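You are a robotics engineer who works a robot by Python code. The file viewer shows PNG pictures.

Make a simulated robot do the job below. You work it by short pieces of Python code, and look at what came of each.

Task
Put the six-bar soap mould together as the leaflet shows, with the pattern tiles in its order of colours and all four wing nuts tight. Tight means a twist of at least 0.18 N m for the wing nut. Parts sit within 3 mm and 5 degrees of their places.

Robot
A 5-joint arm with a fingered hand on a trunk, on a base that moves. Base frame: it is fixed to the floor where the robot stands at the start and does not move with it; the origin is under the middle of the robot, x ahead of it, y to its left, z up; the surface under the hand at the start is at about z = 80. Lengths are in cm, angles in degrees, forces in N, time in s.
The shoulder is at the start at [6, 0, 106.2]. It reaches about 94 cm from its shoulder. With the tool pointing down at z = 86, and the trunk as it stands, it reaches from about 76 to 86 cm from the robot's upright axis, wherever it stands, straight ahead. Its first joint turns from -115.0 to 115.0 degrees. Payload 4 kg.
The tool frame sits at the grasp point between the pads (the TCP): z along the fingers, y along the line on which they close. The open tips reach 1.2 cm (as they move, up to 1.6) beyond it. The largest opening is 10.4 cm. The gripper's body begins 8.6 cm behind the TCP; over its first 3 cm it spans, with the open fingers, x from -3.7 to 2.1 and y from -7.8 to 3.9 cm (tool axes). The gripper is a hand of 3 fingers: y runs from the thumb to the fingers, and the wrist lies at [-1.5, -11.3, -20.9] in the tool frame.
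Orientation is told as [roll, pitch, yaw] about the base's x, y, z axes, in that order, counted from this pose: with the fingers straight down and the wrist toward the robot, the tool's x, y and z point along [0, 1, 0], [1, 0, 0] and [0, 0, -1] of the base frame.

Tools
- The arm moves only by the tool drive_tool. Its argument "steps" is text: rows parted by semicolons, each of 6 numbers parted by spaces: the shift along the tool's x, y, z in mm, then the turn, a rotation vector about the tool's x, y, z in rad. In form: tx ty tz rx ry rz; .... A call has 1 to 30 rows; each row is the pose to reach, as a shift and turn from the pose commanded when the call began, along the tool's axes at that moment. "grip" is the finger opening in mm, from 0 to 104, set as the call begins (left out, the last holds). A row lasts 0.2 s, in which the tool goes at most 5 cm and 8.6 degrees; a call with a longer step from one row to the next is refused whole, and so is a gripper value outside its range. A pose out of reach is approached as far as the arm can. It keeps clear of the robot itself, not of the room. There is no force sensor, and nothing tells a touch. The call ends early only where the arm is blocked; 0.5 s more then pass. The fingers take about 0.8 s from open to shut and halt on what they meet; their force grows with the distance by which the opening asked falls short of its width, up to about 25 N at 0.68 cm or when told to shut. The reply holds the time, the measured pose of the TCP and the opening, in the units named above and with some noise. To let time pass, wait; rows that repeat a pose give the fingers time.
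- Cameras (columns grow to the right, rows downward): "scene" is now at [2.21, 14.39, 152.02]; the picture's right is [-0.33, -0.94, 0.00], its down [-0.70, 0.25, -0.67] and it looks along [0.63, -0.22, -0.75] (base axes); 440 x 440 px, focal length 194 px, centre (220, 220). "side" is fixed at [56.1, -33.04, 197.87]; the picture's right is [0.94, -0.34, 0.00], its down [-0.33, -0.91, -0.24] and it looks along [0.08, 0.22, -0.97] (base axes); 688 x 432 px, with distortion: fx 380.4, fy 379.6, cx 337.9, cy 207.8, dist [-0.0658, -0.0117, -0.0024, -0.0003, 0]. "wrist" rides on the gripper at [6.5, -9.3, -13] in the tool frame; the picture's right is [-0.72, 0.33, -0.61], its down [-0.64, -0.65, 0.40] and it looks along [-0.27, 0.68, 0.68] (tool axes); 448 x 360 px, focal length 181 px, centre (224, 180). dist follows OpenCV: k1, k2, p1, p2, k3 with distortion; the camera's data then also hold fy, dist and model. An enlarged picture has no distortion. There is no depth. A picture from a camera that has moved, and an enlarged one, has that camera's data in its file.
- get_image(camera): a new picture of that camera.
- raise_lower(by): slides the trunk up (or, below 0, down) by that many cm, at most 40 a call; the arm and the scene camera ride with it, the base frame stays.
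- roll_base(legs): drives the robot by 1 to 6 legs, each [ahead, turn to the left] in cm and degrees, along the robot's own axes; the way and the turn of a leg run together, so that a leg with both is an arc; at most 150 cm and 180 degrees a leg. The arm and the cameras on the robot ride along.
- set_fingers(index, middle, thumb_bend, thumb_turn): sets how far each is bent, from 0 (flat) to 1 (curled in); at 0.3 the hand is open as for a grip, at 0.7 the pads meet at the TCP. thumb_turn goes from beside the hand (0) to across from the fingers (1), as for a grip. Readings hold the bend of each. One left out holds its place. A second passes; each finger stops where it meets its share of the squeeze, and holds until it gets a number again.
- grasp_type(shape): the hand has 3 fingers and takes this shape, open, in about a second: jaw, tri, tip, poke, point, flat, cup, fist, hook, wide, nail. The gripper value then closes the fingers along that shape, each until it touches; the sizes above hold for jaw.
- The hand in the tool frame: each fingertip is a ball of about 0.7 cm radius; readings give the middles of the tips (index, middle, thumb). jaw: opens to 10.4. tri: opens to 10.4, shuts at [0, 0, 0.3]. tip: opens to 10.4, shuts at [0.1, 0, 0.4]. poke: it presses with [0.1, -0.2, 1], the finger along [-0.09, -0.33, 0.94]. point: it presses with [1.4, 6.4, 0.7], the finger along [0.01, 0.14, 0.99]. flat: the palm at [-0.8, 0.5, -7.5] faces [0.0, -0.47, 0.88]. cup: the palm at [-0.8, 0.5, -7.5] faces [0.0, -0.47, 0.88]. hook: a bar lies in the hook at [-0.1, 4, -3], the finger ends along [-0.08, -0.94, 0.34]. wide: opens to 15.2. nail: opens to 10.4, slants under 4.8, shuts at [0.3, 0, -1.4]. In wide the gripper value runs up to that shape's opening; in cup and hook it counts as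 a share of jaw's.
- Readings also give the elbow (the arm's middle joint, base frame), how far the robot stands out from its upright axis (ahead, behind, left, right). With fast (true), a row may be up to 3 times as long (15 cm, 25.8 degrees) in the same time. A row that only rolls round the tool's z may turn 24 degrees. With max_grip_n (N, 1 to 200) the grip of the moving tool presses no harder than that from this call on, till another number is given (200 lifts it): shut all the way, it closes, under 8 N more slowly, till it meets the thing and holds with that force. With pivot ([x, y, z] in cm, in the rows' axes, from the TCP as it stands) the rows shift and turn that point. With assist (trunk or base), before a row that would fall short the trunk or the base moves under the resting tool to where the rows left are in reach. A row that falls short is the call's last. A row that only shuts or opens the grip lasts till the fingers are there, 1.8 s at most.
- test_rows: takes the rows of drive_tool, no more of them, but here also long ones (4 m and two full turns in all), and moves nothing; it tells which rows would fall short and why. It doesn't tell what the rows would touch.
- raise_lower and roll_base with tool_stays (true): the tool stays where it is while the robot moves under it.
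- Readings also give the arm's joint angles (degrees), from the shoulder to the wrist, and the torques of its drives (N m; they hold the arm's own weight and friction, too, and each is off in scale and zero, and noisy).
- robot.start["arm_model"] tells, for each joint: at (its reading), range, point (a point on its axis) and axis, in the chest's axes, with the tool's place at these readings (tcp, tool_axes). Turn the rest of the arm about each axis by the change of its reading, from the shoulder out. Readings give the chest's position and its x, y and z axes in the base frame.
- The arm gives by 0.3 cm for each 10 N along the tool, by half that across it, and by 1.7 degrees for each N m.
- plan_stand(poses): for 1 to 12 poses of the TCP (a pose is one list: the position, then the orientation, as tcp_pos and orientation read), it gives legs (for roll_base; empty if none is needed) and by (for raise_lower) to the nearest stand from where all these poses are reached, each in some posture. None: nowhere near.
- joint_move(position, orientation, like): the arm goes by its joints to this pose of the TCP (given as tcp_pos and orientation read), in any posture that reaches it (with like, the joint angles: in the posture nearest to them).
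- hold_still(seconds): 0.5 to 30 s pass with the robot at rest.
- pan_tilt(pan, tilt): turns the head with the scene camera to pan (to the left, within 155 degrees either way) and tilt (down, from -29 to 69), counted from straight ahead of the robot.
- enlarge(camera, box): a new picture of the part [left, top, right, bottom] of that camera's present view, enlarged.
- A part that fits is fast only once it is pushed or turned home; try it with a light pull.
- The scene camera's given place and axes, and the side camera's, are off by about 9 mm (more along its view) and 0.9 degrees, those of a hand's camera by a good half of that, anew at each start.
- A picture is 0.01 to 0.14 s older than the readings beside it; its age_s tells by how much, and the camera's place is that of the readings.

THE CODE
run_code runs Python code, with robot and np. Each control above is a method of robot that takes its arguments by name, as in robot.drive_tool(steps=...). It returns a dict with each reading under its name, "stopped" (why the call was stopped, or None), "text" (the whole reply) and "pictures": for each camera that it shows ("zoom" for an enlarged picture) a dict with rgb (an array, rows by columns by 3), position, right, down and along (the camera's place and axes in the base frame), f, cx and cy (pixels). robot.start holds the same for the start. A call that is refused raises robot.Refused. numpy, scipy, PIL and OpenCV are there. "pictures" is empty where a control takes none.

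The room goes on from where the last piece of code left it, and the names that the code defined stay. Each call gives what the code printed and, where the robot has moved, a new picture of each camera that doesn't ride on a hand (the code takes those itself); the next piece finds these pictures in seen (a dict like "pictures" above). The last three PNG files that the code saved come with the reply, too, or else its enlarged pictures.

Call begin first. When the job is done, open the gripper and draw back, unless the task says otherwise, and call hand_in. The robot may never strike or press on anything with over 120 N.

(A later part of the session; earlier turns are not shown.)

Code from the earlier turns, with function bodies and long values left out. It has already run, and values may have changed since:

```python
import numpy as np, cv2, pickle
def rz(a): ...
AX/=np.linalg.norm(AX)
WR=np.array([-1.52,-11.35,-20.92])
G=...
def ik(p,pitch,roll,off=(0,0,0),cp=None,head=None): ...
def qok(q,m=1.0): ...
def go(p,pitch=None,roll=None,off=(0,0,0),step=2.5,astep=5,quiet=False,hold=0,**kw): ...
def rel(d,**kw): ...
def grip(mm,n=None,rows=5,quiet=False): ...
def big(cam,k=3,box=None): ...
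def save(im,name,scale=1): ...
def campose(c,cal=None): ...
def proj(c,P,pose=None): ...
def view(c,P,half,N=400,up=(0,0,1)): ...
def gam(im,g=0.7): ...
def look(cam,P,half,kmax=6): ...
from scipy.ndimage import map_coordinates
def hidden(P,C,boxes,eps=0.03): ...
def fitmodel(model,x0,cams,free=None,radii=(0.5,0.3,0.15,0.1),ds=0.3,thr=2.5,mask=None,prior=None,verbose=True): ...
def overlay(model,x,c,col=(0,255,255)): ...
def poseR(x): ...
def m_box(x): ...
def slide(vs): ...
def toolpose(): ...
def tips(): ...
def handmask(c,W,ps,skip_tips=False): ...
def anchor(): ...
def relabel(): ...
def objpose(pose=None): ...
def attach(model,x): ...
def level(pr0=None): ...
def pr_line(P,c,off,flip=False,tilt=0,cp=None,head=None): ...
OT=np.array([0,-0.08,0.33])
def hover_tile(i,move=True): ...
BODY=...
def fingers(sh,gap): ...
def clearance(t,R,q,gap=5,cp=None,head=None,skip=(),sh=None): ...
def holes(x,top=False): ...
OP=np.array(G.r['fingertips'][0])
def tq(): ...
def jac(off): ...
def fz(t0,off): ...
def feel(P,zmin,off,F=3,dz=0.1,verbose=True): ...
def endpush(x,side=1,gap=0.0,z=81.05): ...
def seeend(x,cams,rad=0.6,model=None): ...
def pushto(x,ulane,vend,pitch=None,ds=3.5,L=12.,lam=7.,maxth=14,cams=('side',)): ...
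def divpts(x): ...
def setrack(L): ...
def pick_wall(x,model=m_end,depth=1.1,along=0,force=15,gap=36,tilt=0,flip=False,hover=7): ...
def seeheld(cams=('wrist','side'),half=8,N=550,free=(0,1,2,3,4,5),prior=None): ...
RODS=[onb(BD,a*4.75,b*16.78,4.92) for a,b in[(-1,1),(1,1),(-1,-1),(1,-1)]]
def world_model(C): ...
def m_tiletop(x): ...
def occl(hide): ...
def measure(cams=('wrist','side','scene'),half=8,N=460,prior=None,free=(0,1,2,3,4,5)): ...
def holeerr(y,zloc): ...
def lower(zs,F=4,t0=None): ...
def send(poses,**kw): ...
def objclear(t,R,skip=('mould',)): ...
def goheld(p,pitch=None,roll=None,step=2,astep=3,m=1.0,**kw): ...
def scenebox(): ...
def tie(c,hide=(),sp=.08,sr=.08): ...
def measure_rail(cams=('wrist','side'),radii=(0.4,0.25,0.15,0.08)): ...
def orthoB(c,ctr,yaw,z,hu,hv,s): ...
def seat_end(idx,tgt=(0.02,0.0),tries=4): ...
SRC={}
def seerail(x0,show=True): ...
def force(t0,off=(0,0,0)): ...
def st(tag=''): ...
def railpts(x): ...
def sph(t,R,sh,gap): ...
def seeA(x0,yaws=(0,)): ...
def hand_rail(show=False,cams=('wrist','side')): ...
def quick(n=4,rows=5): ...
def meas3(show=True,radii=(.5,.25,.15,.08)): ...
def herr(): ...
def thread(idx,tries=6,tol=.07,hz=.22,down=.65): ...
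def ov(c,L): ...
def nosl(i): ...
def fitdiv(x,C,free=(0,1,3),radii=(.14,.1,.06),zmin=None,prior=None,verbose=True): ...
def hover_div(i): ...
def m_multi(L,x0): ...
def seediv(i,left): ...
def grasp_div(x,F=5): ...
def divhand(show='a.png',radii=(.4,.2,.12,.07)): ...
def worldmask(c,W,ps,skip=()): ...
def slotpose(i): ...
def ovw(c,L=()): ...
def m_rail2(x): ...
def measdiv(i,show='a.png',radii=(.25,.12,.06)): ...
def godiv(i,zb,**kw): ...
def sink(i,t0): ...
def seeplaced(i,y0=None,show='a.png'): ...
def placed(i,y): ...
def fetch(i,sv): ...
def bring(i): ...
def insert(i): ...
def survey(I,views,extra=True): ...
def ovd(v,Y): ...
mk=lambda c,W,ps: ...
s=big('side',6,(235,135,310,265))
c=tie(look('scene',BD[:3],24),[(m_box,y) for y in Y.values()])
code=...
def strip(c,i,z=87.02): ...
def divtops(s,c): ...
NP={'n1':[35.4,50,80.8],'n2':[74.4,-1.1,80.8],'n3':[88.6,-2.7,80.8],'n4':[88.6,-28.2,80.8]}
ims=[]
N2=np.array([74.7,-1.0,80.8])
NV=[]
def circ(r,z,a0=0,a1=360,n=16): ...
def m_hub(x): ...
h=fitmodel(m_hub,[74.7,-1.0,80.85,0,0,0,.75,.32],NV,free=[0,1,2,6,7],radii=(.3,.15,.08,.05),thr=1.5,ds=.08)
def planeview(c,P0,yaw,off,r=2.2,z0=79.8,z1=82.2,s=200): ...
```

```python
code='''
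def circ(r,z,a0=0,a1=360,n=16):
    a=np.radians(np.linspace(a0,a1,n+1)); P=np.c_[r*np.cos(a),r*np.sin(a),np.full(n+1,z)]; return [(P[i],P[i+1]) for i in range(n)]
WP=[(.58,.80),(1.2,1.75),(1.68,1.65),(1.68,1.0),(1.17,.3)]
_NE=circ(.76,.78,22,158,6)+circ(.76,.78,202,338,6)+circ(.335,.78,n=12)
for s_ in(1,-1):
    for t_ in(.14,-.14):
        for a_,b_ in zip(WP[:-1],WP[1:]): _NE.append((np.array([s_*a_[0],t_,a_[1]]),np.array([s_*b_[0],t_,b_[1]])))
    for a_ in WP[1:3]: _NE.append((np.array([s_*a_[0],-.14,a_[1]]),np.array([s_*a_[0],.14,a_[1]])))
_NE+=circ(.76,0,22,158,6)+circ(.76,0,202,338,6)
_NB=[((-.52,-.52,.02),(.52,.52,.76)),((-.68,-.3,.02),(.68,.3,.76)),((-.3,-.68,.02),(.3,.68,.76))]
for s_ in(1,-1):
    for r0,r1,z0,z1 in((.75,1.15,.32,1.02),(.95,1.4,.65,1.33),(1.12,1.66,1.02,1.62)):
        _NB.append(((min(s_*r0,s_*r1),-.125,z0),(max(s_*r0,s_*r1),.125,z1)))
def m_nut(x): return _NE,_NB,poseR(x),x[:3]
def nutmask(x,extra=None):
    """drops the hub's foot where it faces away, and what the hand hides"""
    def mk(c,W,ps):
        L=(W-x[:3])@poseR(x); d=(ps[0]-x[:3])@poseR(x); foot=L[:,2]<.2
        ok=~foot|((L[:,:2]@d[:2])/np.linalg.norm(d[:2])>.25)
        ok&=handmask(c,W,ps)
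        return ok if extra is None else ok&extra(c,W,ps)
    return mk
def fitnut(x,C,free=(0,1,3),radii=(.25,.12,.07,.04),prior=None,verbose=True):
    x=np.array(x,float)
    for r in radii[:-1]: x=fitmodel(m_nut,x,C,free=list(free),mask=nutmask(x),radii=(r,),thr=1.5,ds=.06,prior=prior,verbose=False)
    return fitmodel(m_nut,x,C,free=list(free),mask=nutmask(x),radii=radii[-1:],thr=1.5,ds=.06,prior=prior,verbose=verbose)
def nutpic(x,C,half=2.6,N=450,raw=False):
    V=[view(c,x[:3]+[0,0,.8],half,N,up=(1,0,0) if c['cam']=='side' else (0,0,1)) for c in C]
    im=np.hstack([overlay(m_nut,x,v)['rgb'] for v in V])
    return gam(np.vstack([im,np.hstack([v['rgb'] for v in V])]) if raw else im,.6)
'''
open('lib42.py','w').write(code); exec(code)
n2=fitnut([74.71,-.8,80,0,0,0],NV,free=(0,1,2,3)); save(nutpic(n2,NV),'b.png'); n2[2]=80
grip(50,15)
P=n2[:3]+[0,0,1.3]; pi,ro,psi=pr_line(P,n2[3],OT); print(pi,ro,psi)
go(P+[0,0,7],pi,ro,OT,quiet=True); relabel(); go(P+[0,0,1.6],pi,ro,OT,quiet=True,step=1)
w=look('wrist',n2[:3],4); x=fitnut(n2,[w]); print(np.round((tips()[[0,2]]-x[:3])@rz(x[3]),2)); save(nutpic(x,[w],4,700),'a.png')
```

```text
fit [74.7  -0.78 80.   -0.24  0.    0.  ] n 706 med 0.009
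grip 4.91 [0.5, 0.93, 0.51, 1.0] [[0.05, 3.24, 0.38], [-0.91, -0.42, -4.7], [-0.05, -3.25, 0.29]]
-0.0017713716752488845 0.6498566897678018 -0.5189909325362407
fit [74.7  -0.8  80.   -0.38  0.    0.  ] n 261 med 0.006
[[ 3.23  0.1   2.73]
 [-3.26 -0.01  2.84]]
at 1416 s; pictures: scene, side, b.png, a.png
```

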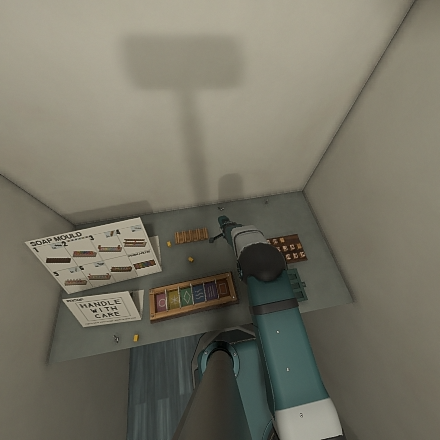

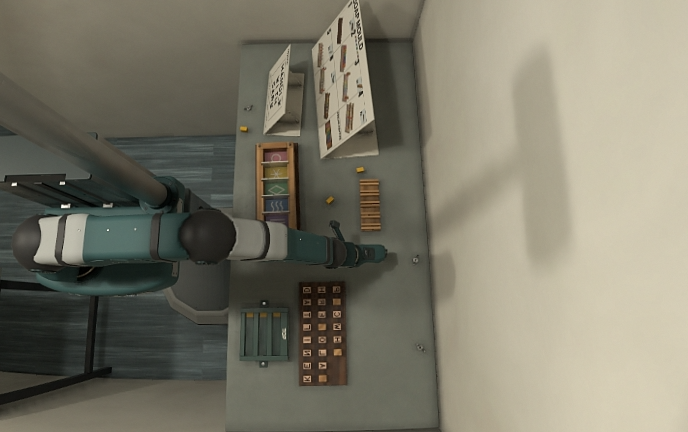

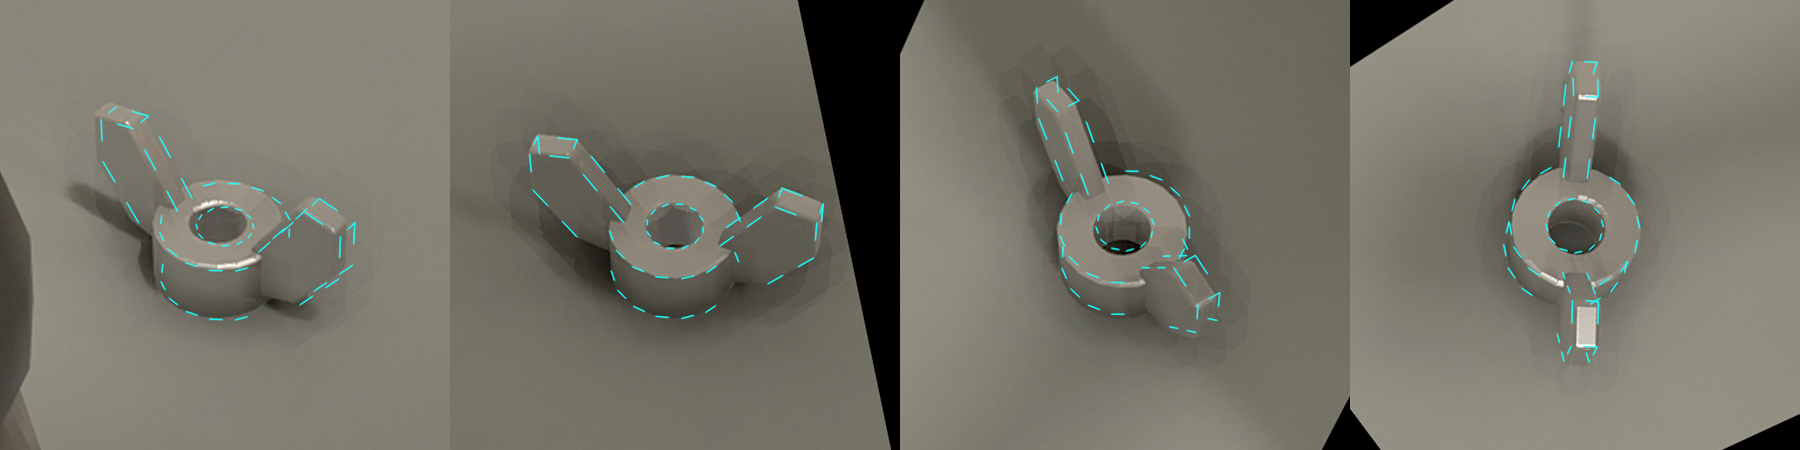

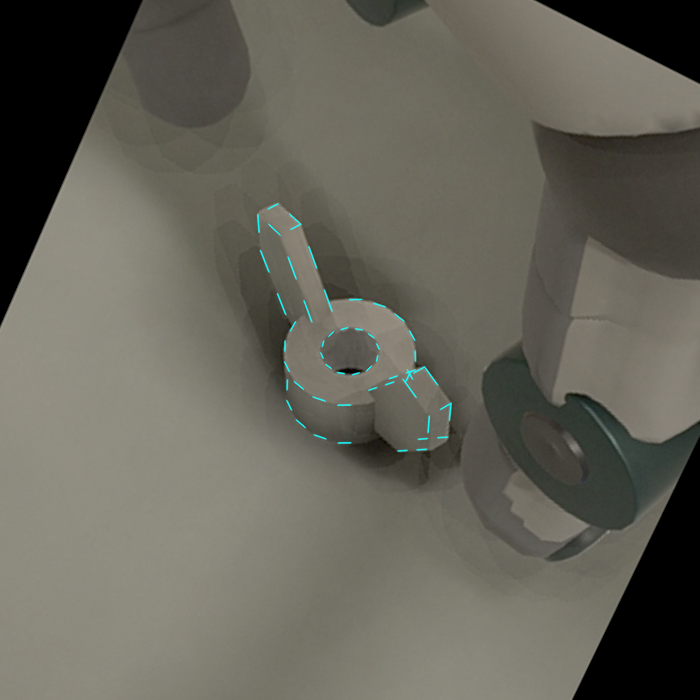

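```python
code='''
def grasp_nut(x,F=4,zg=1.33):
    P=x[:3]+[0,0,zg]; pi,ro,psi=pr_line(P,x[3],OT); relabel()
    go(P+[0,0,.7],pi,ro,OT,step=.5,quiet=True); relabel(); go(P,pi,ro,OT,step=.25,quiet=True)
    print('psi %.1f tips'%psi,np.round((tips()[[0,2]]-x[:3])@rz(x[3]),2).tolist())
    grip(40,10,rows=3,quiet=True); grip(0,F,rows=7); attach(m_nut,x)
    print('tips',np.round((tips()[[0,2]]-x[:3])@rz(x[3]),2).tolist())
def nuthand(show='a.png',free=(0,1,2,3,4,5),C=None):
    y0=objpose(); C=C or [look('wrist',y0[:3]+[0,0,.8],3.5)]
    y=fitnut(y0,C,free=free,radii=(.3,.15,.08,.04),prior=[.3,.3,.08,5,6,6]); attach(m_nut,y); G.C=C
    print('inhand',np.round(G.obj[0],2),'level',np.round(level(),1),'gap',G.r['finger_gap'],G.r['time_s'])
    if show: save(nutpic(y,C,3.5,600,raw=False),show)
    return y
'''
open('lib43.py','w').write(code); exec(code)
grasp_nut(x); y=nuthand('b.png')
rel([0,0,2],step=.5,quiet=True); y=nuthand()
```

```text
psi -0.6 tips [[3.34, -0.03, 1.34], [-3.15, -0.14, 1.44]]
grip 1.54 [0.65, 0.96, 0.64, 1.0] [[0.17, 1.38, 0.39], [-0.81, -0.37, -5.22], [0.04, -1.4, 0.26]]
tips [[1.54, 0.09, 1.42], [-1.24, -0.04, 1.54]]
fit [74.76 -1.12 79.89  6.92  8.62 -8.53] n 45 med 0.008
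inhand [-0.25 -0.11  1.91] level [-8.5 14.2 -2.8] gap 1.54 1421.8
fit [ 74.72  -1.15  81.79   2.15  11.5  -11.74] n 43 med 0.008
inhand [-0.28 -0.1   1.93] level [-12.2  16.9  -8.8] gap 1.6 1423.1
at 1423 s; pictures: scene, side, b.png, a.png
```

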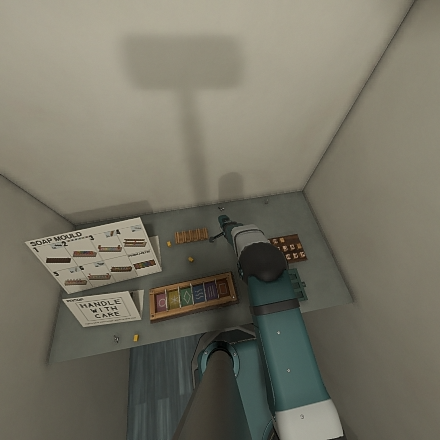

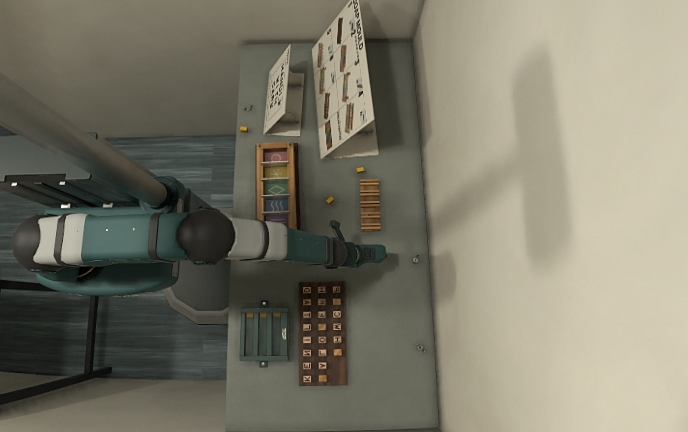

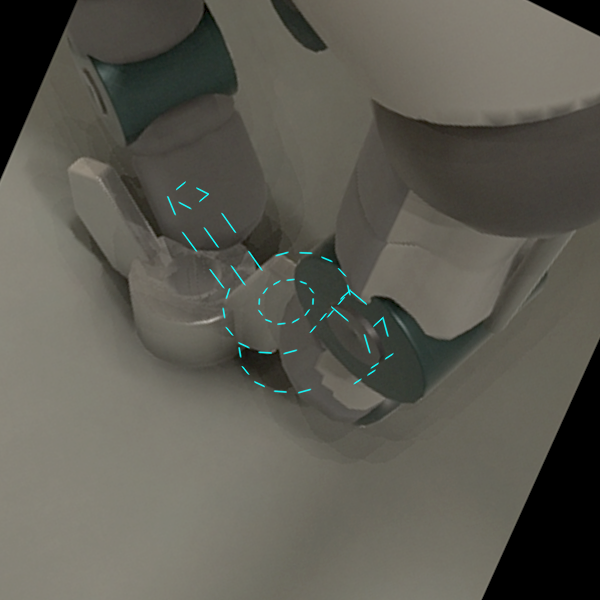

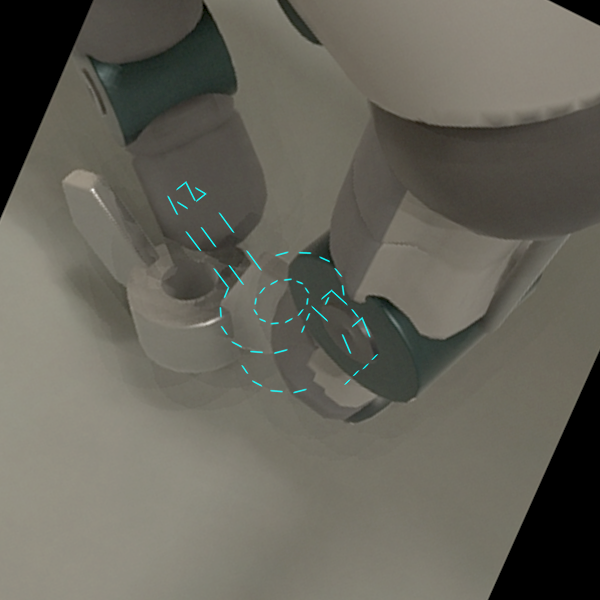

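```python
W1=G.C[0]; T1=toolpose()
rel([0,0,-1.95],step=.5,quiet=True); grip(46,10); rel([0,0,3],step=.7,quiet=True)
w=look('wrist',n2[:3],4)
def findnut(P,C,yaws=range(-80,100,20),dxy=((0,0),),z=None,quiet=False):
    best=[]
    for a in yaws:
        for d in dxy:
            x0=np.array([P[0]+d[0],P[1]+d[1],P[2],a,0,0.])
            x=fitmodel(m_nut,x0,C,free=[0,1,3],mask=nutmask(x0),radii=(.5,.25,.12),thr=1.5,ds=.12,verbose=False); best.append((nutscore(x,C),x))
    best.sort(key=lambda b:-b[0]); 
    if not quiet: print([(round(float(s),2),np.round(x[[0,1,3]],1).tolist()) for s,x in best[:4]])
    return fitnut(best[0][1],C,radii=(.12,.07,.04))
def nutscore(x,C):
    tot=[]
    A=np.array([e[0] for e in _NE]);B=np.array([e[1] for e in _NE]); L=np.vstack([A+(B-A)*s for s in(.25,.5,.75)]); T=np.vstack([B-A]*3); T/=np.linalg.norm(T,axis=1)[:,None]
    R=poseR(x); W=L@R.T+x[:3]
    for c in C:
        if '_f' not in c: c['_f']=cv2.GaussianBlur(np.sqrt(c['rgb'].astype(np.float32))*16,(0,0),0.8)
        ps=campose(c); ok=~hidden(L,R.T@(ps[0]-x[:3]),_NB)&nutmask(x)(c,W,ps)
        if not ok.any(): continue
        uv=proj(c,W[ok],ps); tg=proj(c,W[ok]+.01*T[ok]@R.T,ps)-uv; tg/=np.linalg.norm(tg,axis=1)[:,None]+1e-9; n=np.c_[-tg[:,1],tg[:,0]]
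        g=c['_f'].mean(2); s=lambda k:map_coordinates(g,[(uv+k*n)[:,1],(uv+k*n)[:,0]],order=1,mode='nearest')
        tot+=list(np.minimum(abs(s(1.5)-s(-1.5)),10))
    return np.sum(tot)/(len(tot)+20)
from scipy.ndimage import map_coordinates
x=findnut([74.9,.2,80],[w],yaws=(0,20,40,60),dxy=((0,0),(0,-.5))); save(nutpic(x,[w],3.5,600),'a.png')
print('in the slipped grasp:',np.round(T1[1].T@(x[:3]+[0,0,2]-T1[0]),2))
```

```text
grip 4.6 [0.52, 0.93, 0.52, 1.0] [[-0.01, 2.98, 0.51], [-0.93, -0.38, -4.7], [0.04, -3.16, 0.26]]
[(3.72, [75.2, 0.2, 23.4]), (3.56, [75.2, 0.2, 23.0]), (3.17, [74.8, -0.5, 37.7]), (3.05, [75.1, 0.0, 50.7])]
fit [75.18  0.22 80.   23.06  0.    0.  ] n 169 med 0.011
in the slipped grasp: [1.1  0.35 1.73]
at 1427 s; pictures: scene, side, a.png
```

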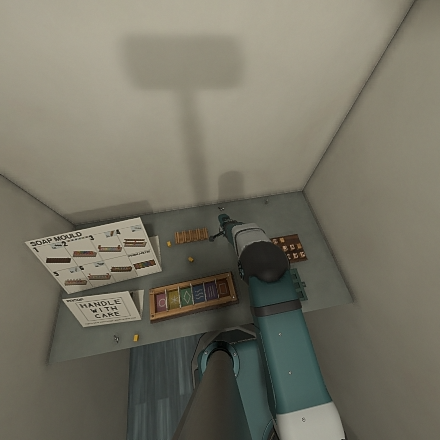

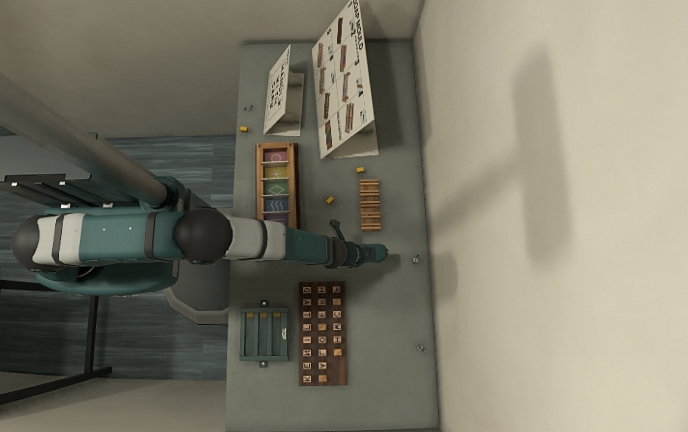

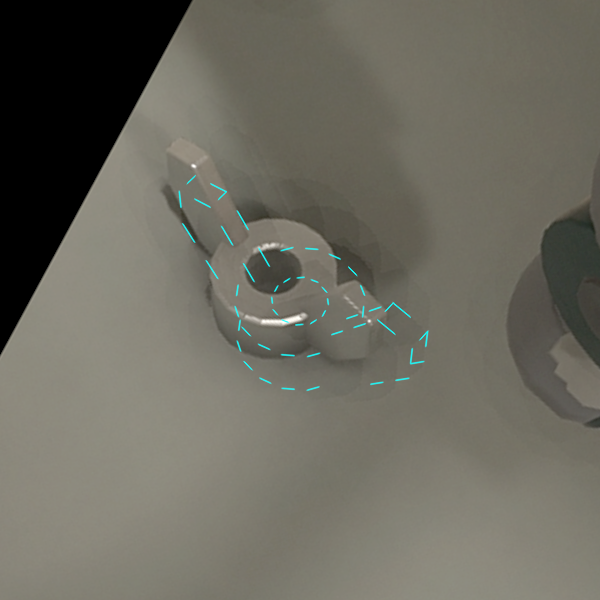

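```python
code='''
_A=np.array([e[0] for e in _NE]);_B=np.array([e[1] for e in _NE])
_n=np.maximum(1,(np.linalg.norm(_B-_A,axis=1)/.13).astype(int))
_L=np.vstack([a+(b-a)*((np.arange(k)+.5)/k)[:,None] for a,b,k in zip(_A,_B,_n)]); _T=np.vstack([np.tile((b-a)/np.linalg.norm(b-a),(k,1)) for a,b,k in zip(_A,_B,_n)])
def searchnut(P,C,yaws=None,D=None,extra=None,top=3,quiet=False):
    """brute force over yaw and the shifts D"""
    yaws=np.arange(-90,90,5.) if yaws is None else yaws; D=np.zeros((1,3)) if D is None else np.array(D,float); S=np.zeros((len(yaws),len(D))); N=np.zeros(len(yaws))
    for c in C:
        ps=campose(c); sc=c['f']/np.linalg.norm(ps[0]-P); key='_g'
        if key not in c:
            g=cv2.GaussianBlur(np.sqrt(c['rgb'].astype(np.float32).mean(2))*16,(0,0),max(.8,sc*.025)); c[key]=(cv2.Sobel(g,cv2.CV_32F,1,0)/8*sc*.05,cv2.Sobel(g,cv2.CV_32F,0,1)/8*sc*.05)
        gx,gy=c[key]; H,Wd=gx.shape
        for k,a in enumerate(yaws):
            x=np.r_[P,a,0,0]; R=rz(a); W=_L@R.T+P
            ok=~hidden(_L,R.T@(ps[0]-P),_NB)&nutmask(x,extra)(c,W,ps)
            if not ok.any(): continue
            W=W[ok]; uv=proj(c,W,ps); tg=proj(c,W+.01*_T[ok]@R.T,ps)-uv; tg/=np.linalg.norm(tg,axis=1)[:,None]+1e-9
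            U=proj(c,(W[None]+D[:,None]).reshape(-1,3),ps).reshape(len(D),-1,2); ix=np.clip(np.round(U[...,0]).astype(int),0,Wd-1); iy=np.clip(np.round(U[...,1]).astype(int),0,H-1)
            a_,b_=gx[iy,ix],gy[iy,ix]; v=abs(-a_*tg[:,1]+b_*tg[:,0])-abs(a_*tg[:,0]+b_*tg[:,1])
            S[k]+=np.clip(v,-3,6).sum(1); N[k]+=ok.sum()
    S=S/(N[:,None]+30); k,j=np.unravel_index(S.argmax(),S.shape)
    if not quiet: 
        o=abs((yaws-yaws[k]+90)%180-90)>20; print('search: score %.2f, best other yaw %.2f'%(S.max(),S[o].max() if o.any() else 0))
    return np.r_[P+D[j],yaws[k],0,0]
def gridxy(r,s=.08): g=np.arange(-r,r+1e-6,s); return np.array([(a,b,0) for a in g for b in g])
def tablenut(P,r=1.0,cam='wrist',show='a.png',yaws=None):
    P=np.array([P[0],P[1],80.]); C=[look(cam,P,4)]; x=searchnut(P,C,yaws,gridxy(r)); x=fitnut(x,C,radii=(.12,.07,.04))
    if show: save(nutpic(x,C,3.5,500),show)
    return x
def arc(c,r,a0,a1,z0,z1=None,pr=None,off=None,da=22,check=True,**kw):
    """fingertip on a circle round c; angles in degrees from +u toward +v"""
    off=OP if off is None else off; pr=G.pr if pr is None else pr; z1=z0 if z1 is None else z1; n=max(1,int(np.ceil(abs(a1-a0)/da))); poses=[]
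    for k in range(1,n+1):
        a=np.radians(a0+(a1-a0)*k/n); t,R,q,az=ik([c[0]+r*np.cos(a),c[1]+r*np.sin(a),z0+(z1-z0)*k/n],pr[0],pr[1],off); assert qok(q),q
        if check: o=clearance(t,R,q,0); assert min(o.values())>G.minclear,o
        poses.append((t,R))
    send(poses,**kw); G.pr=tuple(pr)
def onc(c,r,a,z): return np.array([c[0]+r*np.cos(np.radians(a)),c[1]+r*np.sin(np.radians(a)),z])
'''
open('lib44.py','w').write(code); exec(code)
x=tablenut([75.3,.4],1.0); n2=x.copy()
```

```text
search: score 2.83, best other yaw 1.86
fit [75.7   0.3  80.   16.06  0.    0.  ] n 266 med 0.006
at 1427 s; pictures: a.png
```

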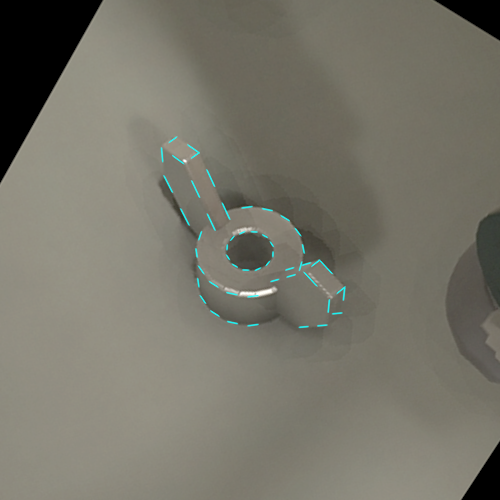

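```python
rel([0,0,2],quiet=True); grip(100,20); OI=np.array([0,5.65,.25]); print(G.r['fingertips'])
code='''
def turn_table(x,target,wing=0,pr=(10,0),r=1.62,z=81.25,off=None):
    """turn the nut x on the table from its yaw to target, pushing the wing at yaw+wing"""
    off=OI if off is None else off; s=np.sign(target-x[3]); d=np.degrees(np.arcsin(.86/r)); a0=x[3]+wing-s*(d+22); a1=target+wing-s*d
    go(onc(x,r,a0,84.5),*pr,off,quiet=True); relabel(); go(onc(x,r,a0,z),*pr,off,quiet=True,step=.7)
    arc(x,r,a0,a1,z,off=off,da=8); arc(x,r+.1,a1,a1-s*12,z,off=off,da=8); rel([0,0,3],step=.8,quiet=True)
'''
open('lib45.py','w').write(code); exec(code)
turn_table(n2,90)
go([n2[0],n2[1]-1,84.5],0,0,OT,quiet=True)
n2=tablenut(n2,1.0)
```

```text
grip 9.68 [0.32, 0.93, 0.33, 0.98] [[0.06, 5.59, 0.32], [-0.93, -0.38, -4.7], [-0.07, -5.8, 0.16]]
[[0.06, 5.59, 0.32], [-0.93, -0.38, -4.7], [-0.07, -5.8, 0.16]]
search: score 2.88, best other yaw 1.53
fit [75.19  1.26 80.   61.05  0.    0.  ] n 277 med 0.006
at 1438 s; pictures: scene, side, a.png
```

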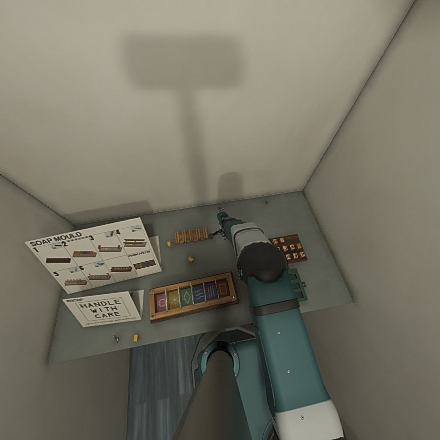

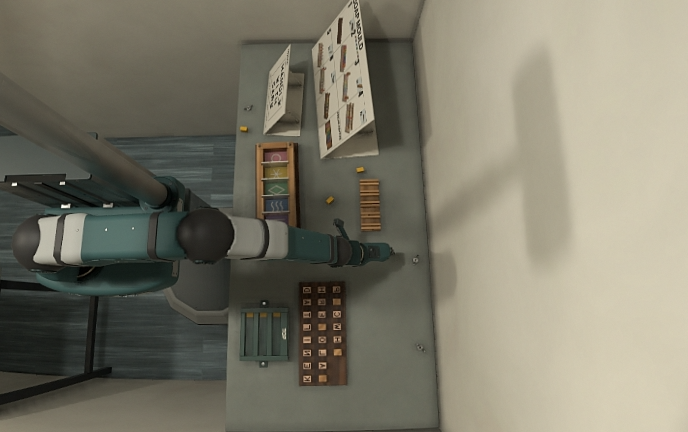

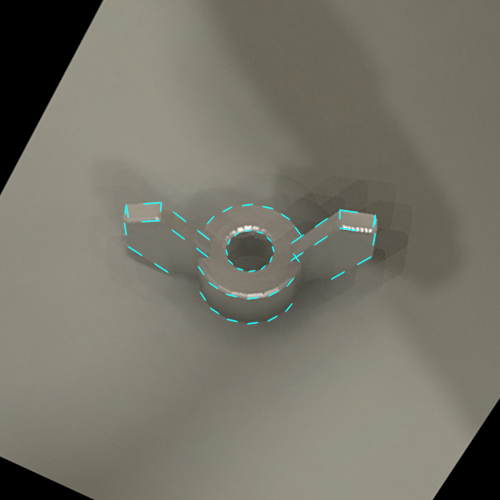

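```python
turn_table(n2,103,wing=180)
go([n2[0],n2[1]-1,84.5],0,0,OT,quiet=True)
n2=tablenut(n2,1.0,yaws=np.arange(0,180,5.))
```

```text
search: score 3.22, best other yaw 1.90
fit [75.55  1.01 80.   86.58  0.    0.  ] n 264 med 0.005
at 1446 s; pictures: scene, side, a.png
```

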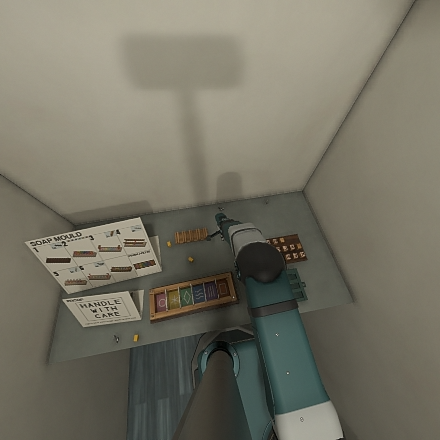

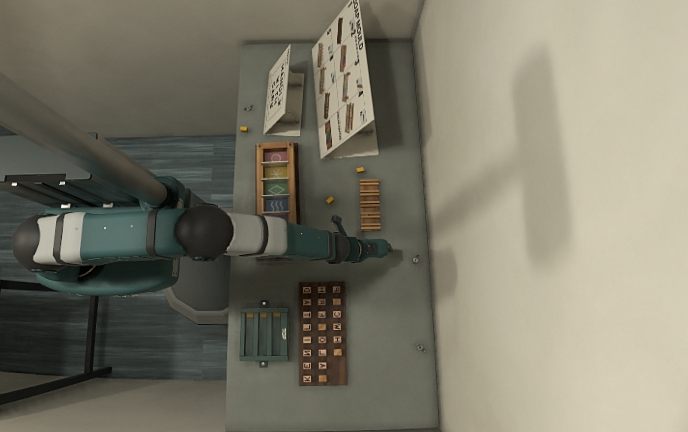

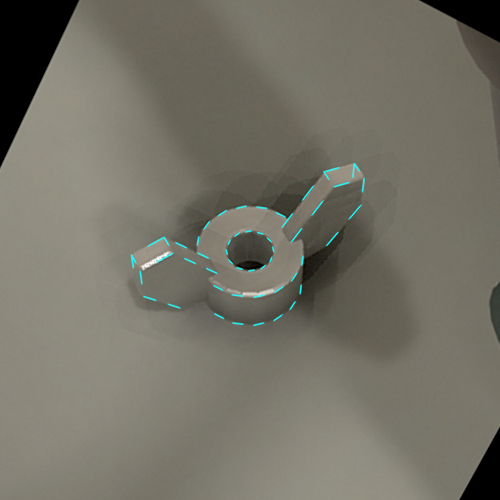

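```python
code='''
OS=np.array([.1,-.03,.33])
def grasp_wing(x,F=6,zg=1.22,rg=1.27,side=-1,pr=None):
    """x[3]: yaw of the wing that points left; side -1 takes the right wing"""
    P=x[:3]+rz(x[3])@np.array([side*rg,0,zg]); pi,ro,psi=pr_line(P,x[3]-90,OS)
    if pr is not None: pi,ro=pr
    go(P+[0,0,2.2],pi,ro,OS,step=1,quiet=True); relabel(); go(P+[0,0,.6],pi,ro,OS,step=.5,quiet=True); relabel(); go(P,pi,ro,OS,step=.25,quiet=True)
    print('psi %.1f tips'%psi,np.round((tips()[[0,2]]-x[:3])@rz(x[3]),2).tolist())
    grip(8,8,rows=3,quiet=True); grip(0,F,rows=5); attach(m_nut,x)
    print('tips',np.round((tips()[[0,2]]-x[:3])@rz(x[3]),2).tolist())
'''
open('lib46.py','w').write(code); exec(code)
grip(18,15)
P=n2[:3]+rz(n2[3])@np.array([-1.27,0,1.22]); go(P+[0,0,2.0],0,0,OS,quiet=True)
x=tablenut(n2,.3,yaws=np.arange(70,110,5.),show=None)
grasp_wing(x,pr=(0,0)); y=nuthand('b.png')
rel([0,0,1.5],step=.5,quiet=True); y=nuthand()
```

```text
grip 1.92 [0.63, 0.93, 0.63, 1.0] [[-0.06, 1.65, 0.47], [-0.93, -0.38, -4.7], [0.03, -1.62, 0.4]]
search: score 3.02, best other yaw 0.00
fit [75.49  1.07 80.   86.5   0.    0.  ] n 223 med 0.005
psi -3.9 tips [[-1.19, -1.8, 1.24], [-1.35, 1.46, 1.32]]
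grip 0.0 [0.68, 0.99, 0.7, 1.0] [[0.21, 0.6, 0.43], [-0.85, -0.27, -5.59], [0.04, -0.77, 0.27]]
tips [[-1.01, -0.66, 1.25], [-1.29, 0.69, 1.41]]
fit [ 75.01   1.14  80.26 104.61  -2.51  11.54] n 168 med 0.013
inhand [ 1.35 -0.46  1.42] level [-11.7   0.4 103.6] gap 0.0 1454.7
fit [75.18  1.08 81.55 97.88  0.61  5.28] n 177 med 0.005
inhand [ 1.29 -0.29  1.58] level [-5.1  2.  95.5] gap 0.0 1455.8
at 1456 s; pictures: scene, side, b.png, a.png
```

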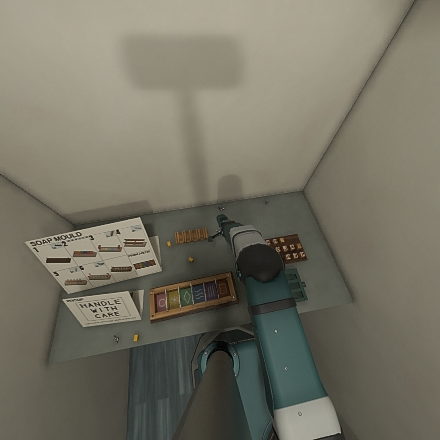

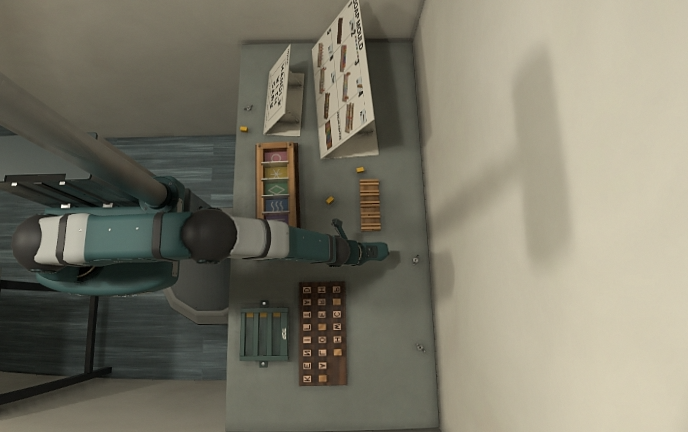

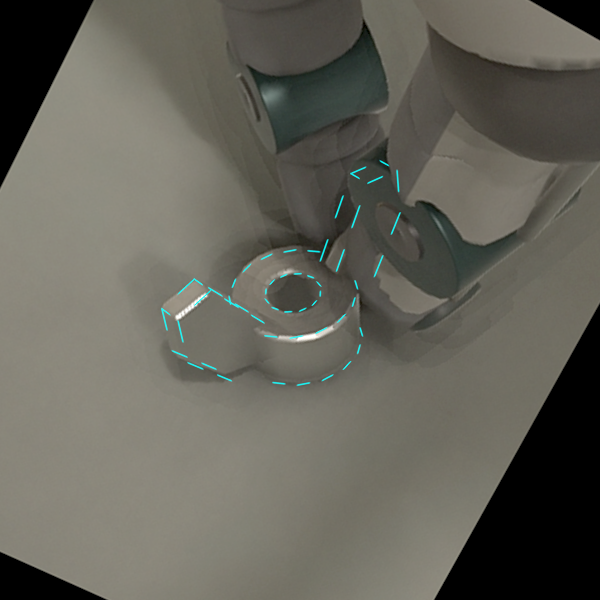

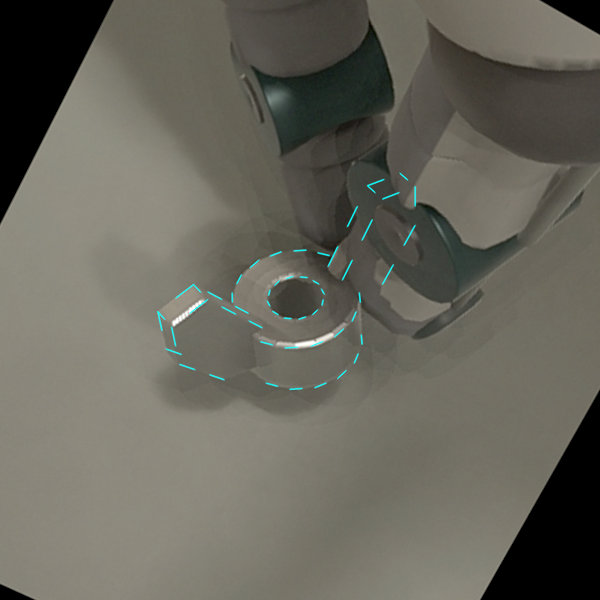

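```python
for k in range(4):
    pi,ro,_=level(); P=objpose()[:3]; go([P[0],P[1],81.6],float(np.clip(pi,-10,10)),float(np.clip(ro,-10,10)),G.obj[0],quiet=True,hold=5); y=nuthand(); print(G.r['fingertips'])
C=[G.C[0],look('scene',y[:3],3),look('side',y[:3],3)]; save(nutpic(y,C,3,500,raw=True),'a.png')
```

```text
fit [ 75.08   1.14  81.78 100.21   0.12   4.22] n 171 med 0.009
inhand [ 1.3  -0.38  1.49] level [-9.5  3.3 98.6] gap 0.0 1457.2
[[0.21, 0.6, 0.43], [-0.88, -0.25, -5.8], [0.04, -0.77, 0.27]]
fit [75.11  1.2  81.66 96.69  0.15 -2.48] n 166 med 0.006
inhand [ 1.29 -0.33  1.55] level [-7.   3.1 96. ] gap 0.0 1458.8
[[0.21, 0.6, 0.43], [-0.88, -0.25, -5.8], [0.04, -0.77, 0.27]]
fit [75.12  1.26 81.78 95.55 -0.59  1.4 ] n 171 med 0.009
inhand [ 1.34 -0.31  1.51] level [-8.4  2.6 95.2] gap 0.0 1460.1
[[0.21, 0.6, 0.43], [-0.88, -0.25, -5.8], [0.11, -0.66, 0.31]]
fit [75.15  1.33 81.7  95.23 -0.02 -0.45] n 165 med 0.006
inhand [ 1.33 -0.28  1.55] level [-7.9  2.7 94.4] gap 0.0 1461.4
[[0.21, 0.6, 0.43], [-0.88, -0.25, -5.8], [0.11, -0.66, 0.31]]
at 1461 s; pictures: scene, side, a.png
```

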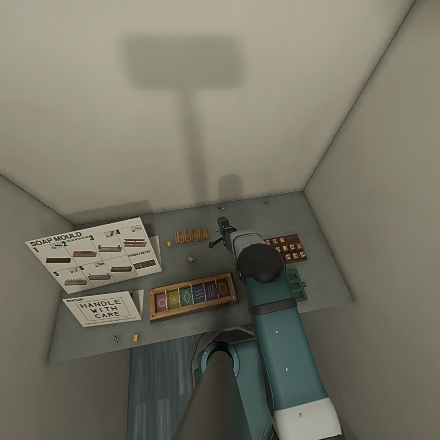

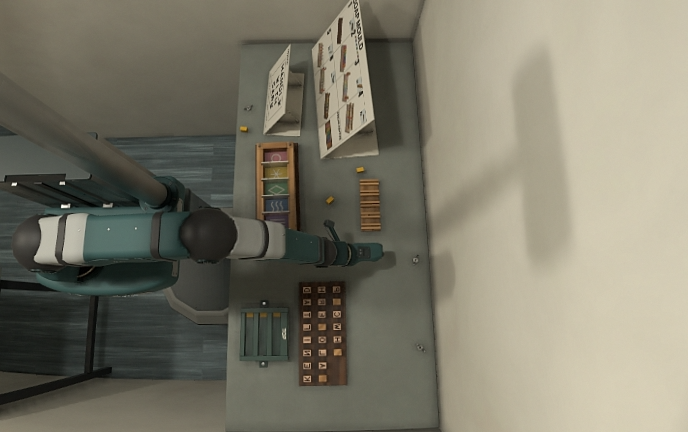

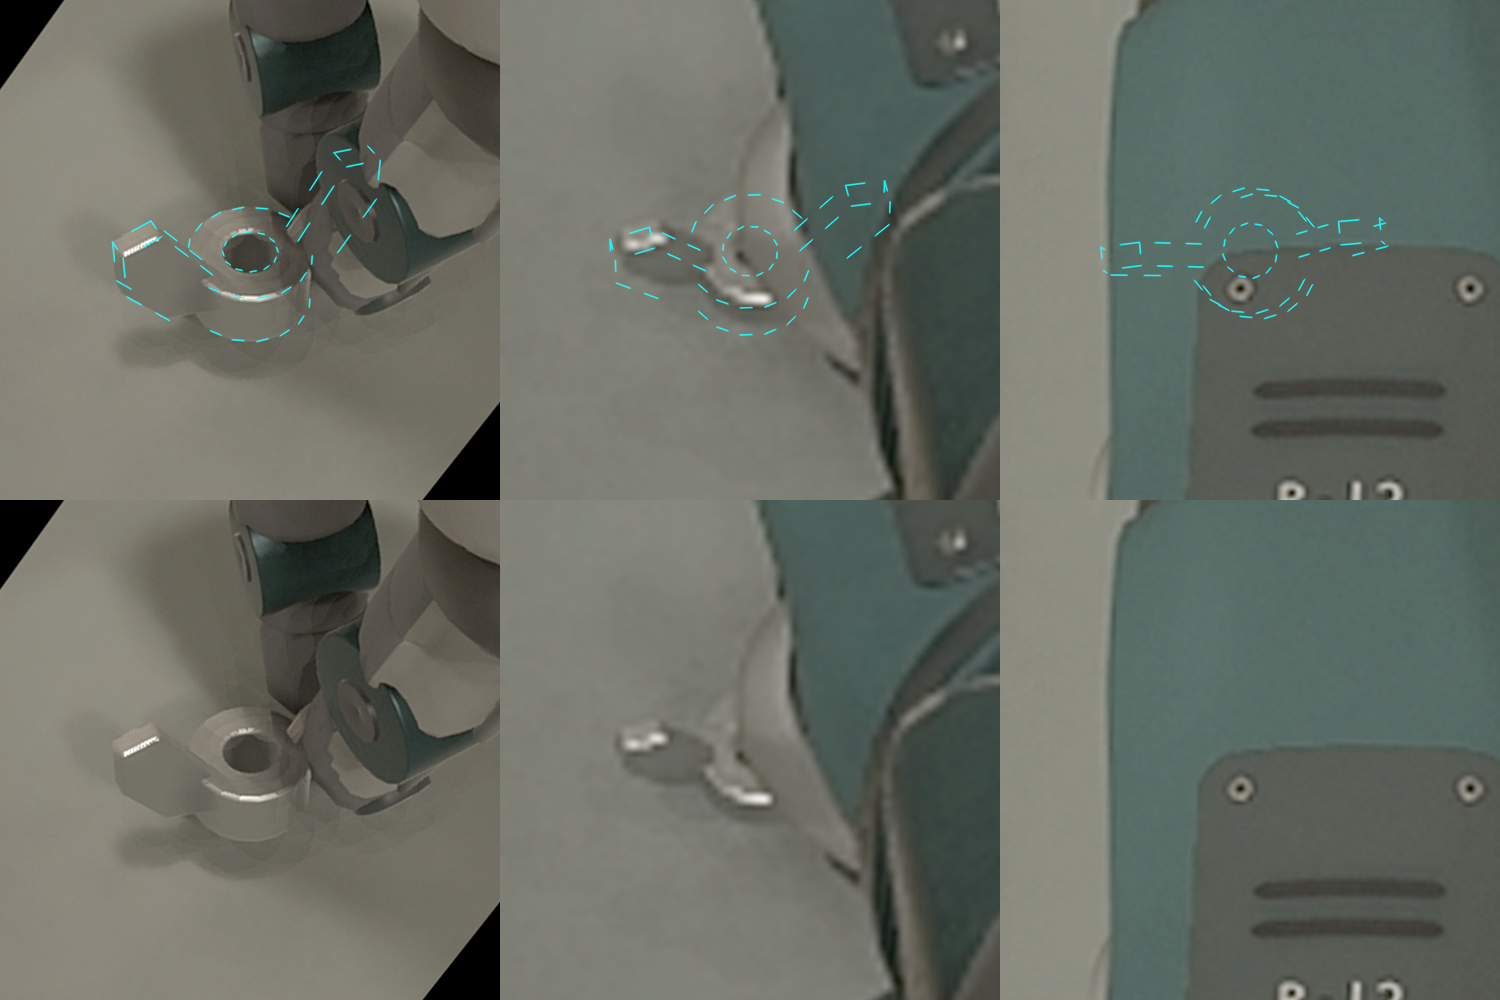

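```python
pi,ro,_=level(); P=objpose()[:3]
go([P[0],P[1],89],pi,ro,G.obj[0],quiet=True,step=1.2)
RD=np.array(RODS[3]); print(np.round(RODS,2))
go(RD+[.5,-1.8,1.5],pi,ro,G.obj[0],quiet=True,step=1.5)
y=nuthand(None)
w=tie(big('wrist',2.6,(20,105,330,360)),[(m_box,np.r_[y[:3]+[0,0,1.8],y[3],0,0,3.5,1.6,1.8])])
wz=look('wrist',RD,3); f,D=w['corr']; C_,Rc=campose(wz); wz['fix']=(f(C_),D@Rc)
def m_rod(x): return circ(x[6],0,n=12),[],poseR(x),x[:3]
r=fitmodel(m_rod,np.r_[RD,0,0,0,.21],[wz],free=[0,1,6],radii=(.12,.06,.03),thr=1.5,ds=.03)
v=view(wz,RD-[0,0,.5],1.3,700); save(gam(np.hstack([overlay(m_rod,r,v)['rgb'],view(wz,RD,4,700)['rgb']]),.6),'a.png')
```

```text
[[41.11 34.17 86.94]
 [50.6  34.49 86.94]
 [42.21  0.63 86.94]
 [51.71  0.95 86.94]]
fit [52.29 -0.87 88.49 91.36  1.22 -0.9 ] n 175 med 0.004
inhand [ 1.28 -0.26  1.62] level [-7.1  4.4 91.6] gap 0.0 1466.9
 tie wrist [-0.03 -0.08 -0.09 -0.01]
fit [51.72  1.01 86.94  0.    0.    0.    0.21] n 39 med 0.001
at 1467 s; pictures: scene, side, a.png
```

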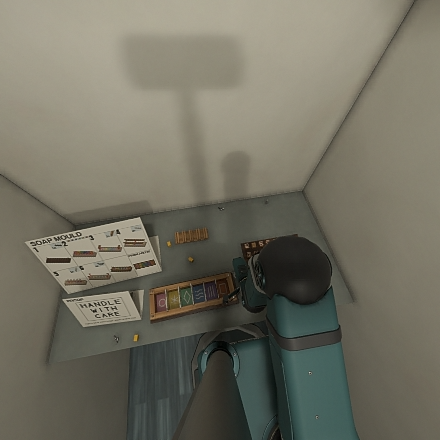

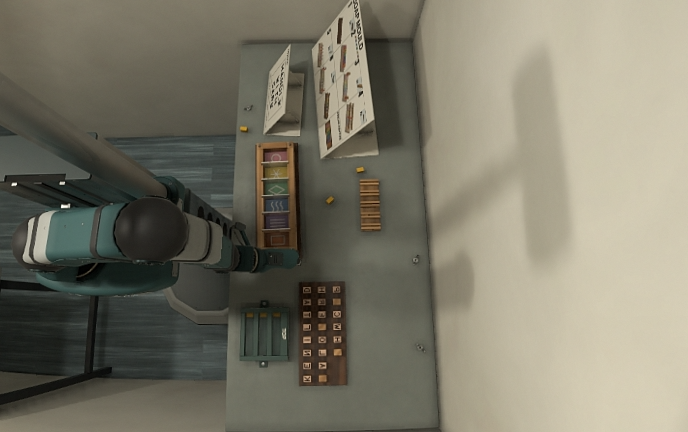

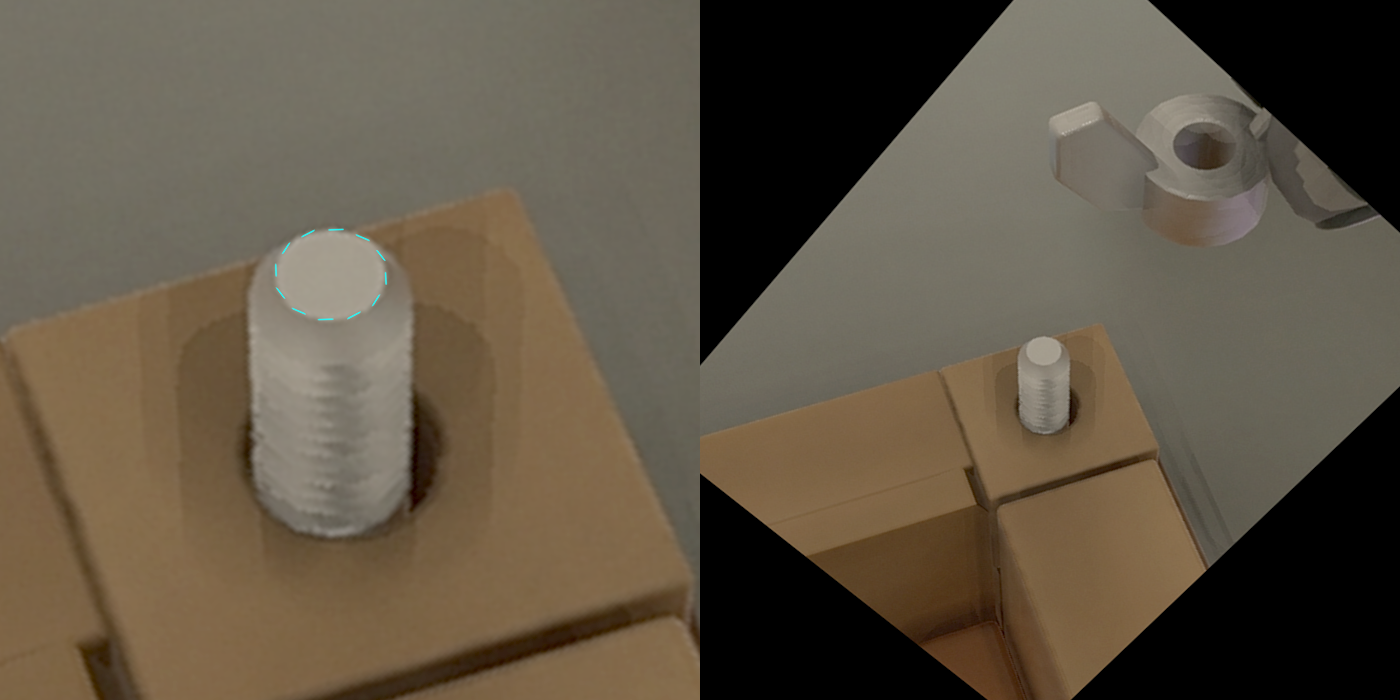

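```python
code='''
def tiedzoom(P,half=3.2,hide=()):
    w=tie(big('wrist',2.2,(10,60,380,360)),hide); f,D=w['corr']; wz=look('wrist',P,half); C_,Rc=campose(wz); wz['fix']=(f(C_),D@Rc); wz['corr']=w['corr']; return wz
def nutbox(y): return (m_box,np.r_[y[:3]+[0,0,1.8],y[3],0,0,3.5,1.6,1.8])
def nutrod(RD,show='a.png',pz=.05,raw=False):
    y0=objpose(); wz=tiedzoom(y0[:3]+[0,0,.5],hide=[nutbox(y0)])
    y=fitnut(y0,[wz],free=(0,1,2,3,4,5),radii=(.25,.12,.07,.04),prior=[.3,.3,pz,5,5,5],verbose=False); attach(m_nut,y); G.C=[wz]
    ax=poseR(y)[:,2]; print('nut-rod',np.round(y[:3]-RD,2),'yaw %.0f'%y[3],'tilt u,v',np.round(np.degrees(ax[:2]),1),'inhand',np.round(G.obj[0],2),G.r['time_s'])
    if show: save(nutpic(y,[wz],2.8,600,raw=raw),show)
    return y
def gonut(P,**kw):
    pi,ro,_=level(); go(P,float(np.clip(pi,-16,16)),float(np.clip(ro,-25,25)),G.obj[0],quiet=True,**kw)
'''
open('lib47.py','w').write(code); exec(code)
RODS[3]=np.array([51.72,1.01,86.94]); RD=RODS[3]
f,D=w['corr']; y[:3]=f(y[:3]); y[2]-=-.05; attach(m_nut,y); relabel()
gonut(RD+[0,0,1.0],step=.6); y=nutrod(RD,None); relabel()
gonut(RD+[0,0,.3],step=.3); y=nutrod(RD,raw=True)
```

```text
tie wrist [-0.1  -0.08 -0.15  0.12]
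nut-rod [0.   0.02 0.91] yaw 92 tilt u,v [-0.2  0.4] inhand [ 1.2  -0.35  1.74] 1468.3
 tie wrist [-0.04 -0.03 -0.11  0.01]
nut-rod [0.03 0.03 0.36] yaw 91 tilt u,v [-0.5  0. ] inhand [ 1.25 -0.31  1.71] 1469.1
at 1469 s; pictures: scene, side, a.png
```

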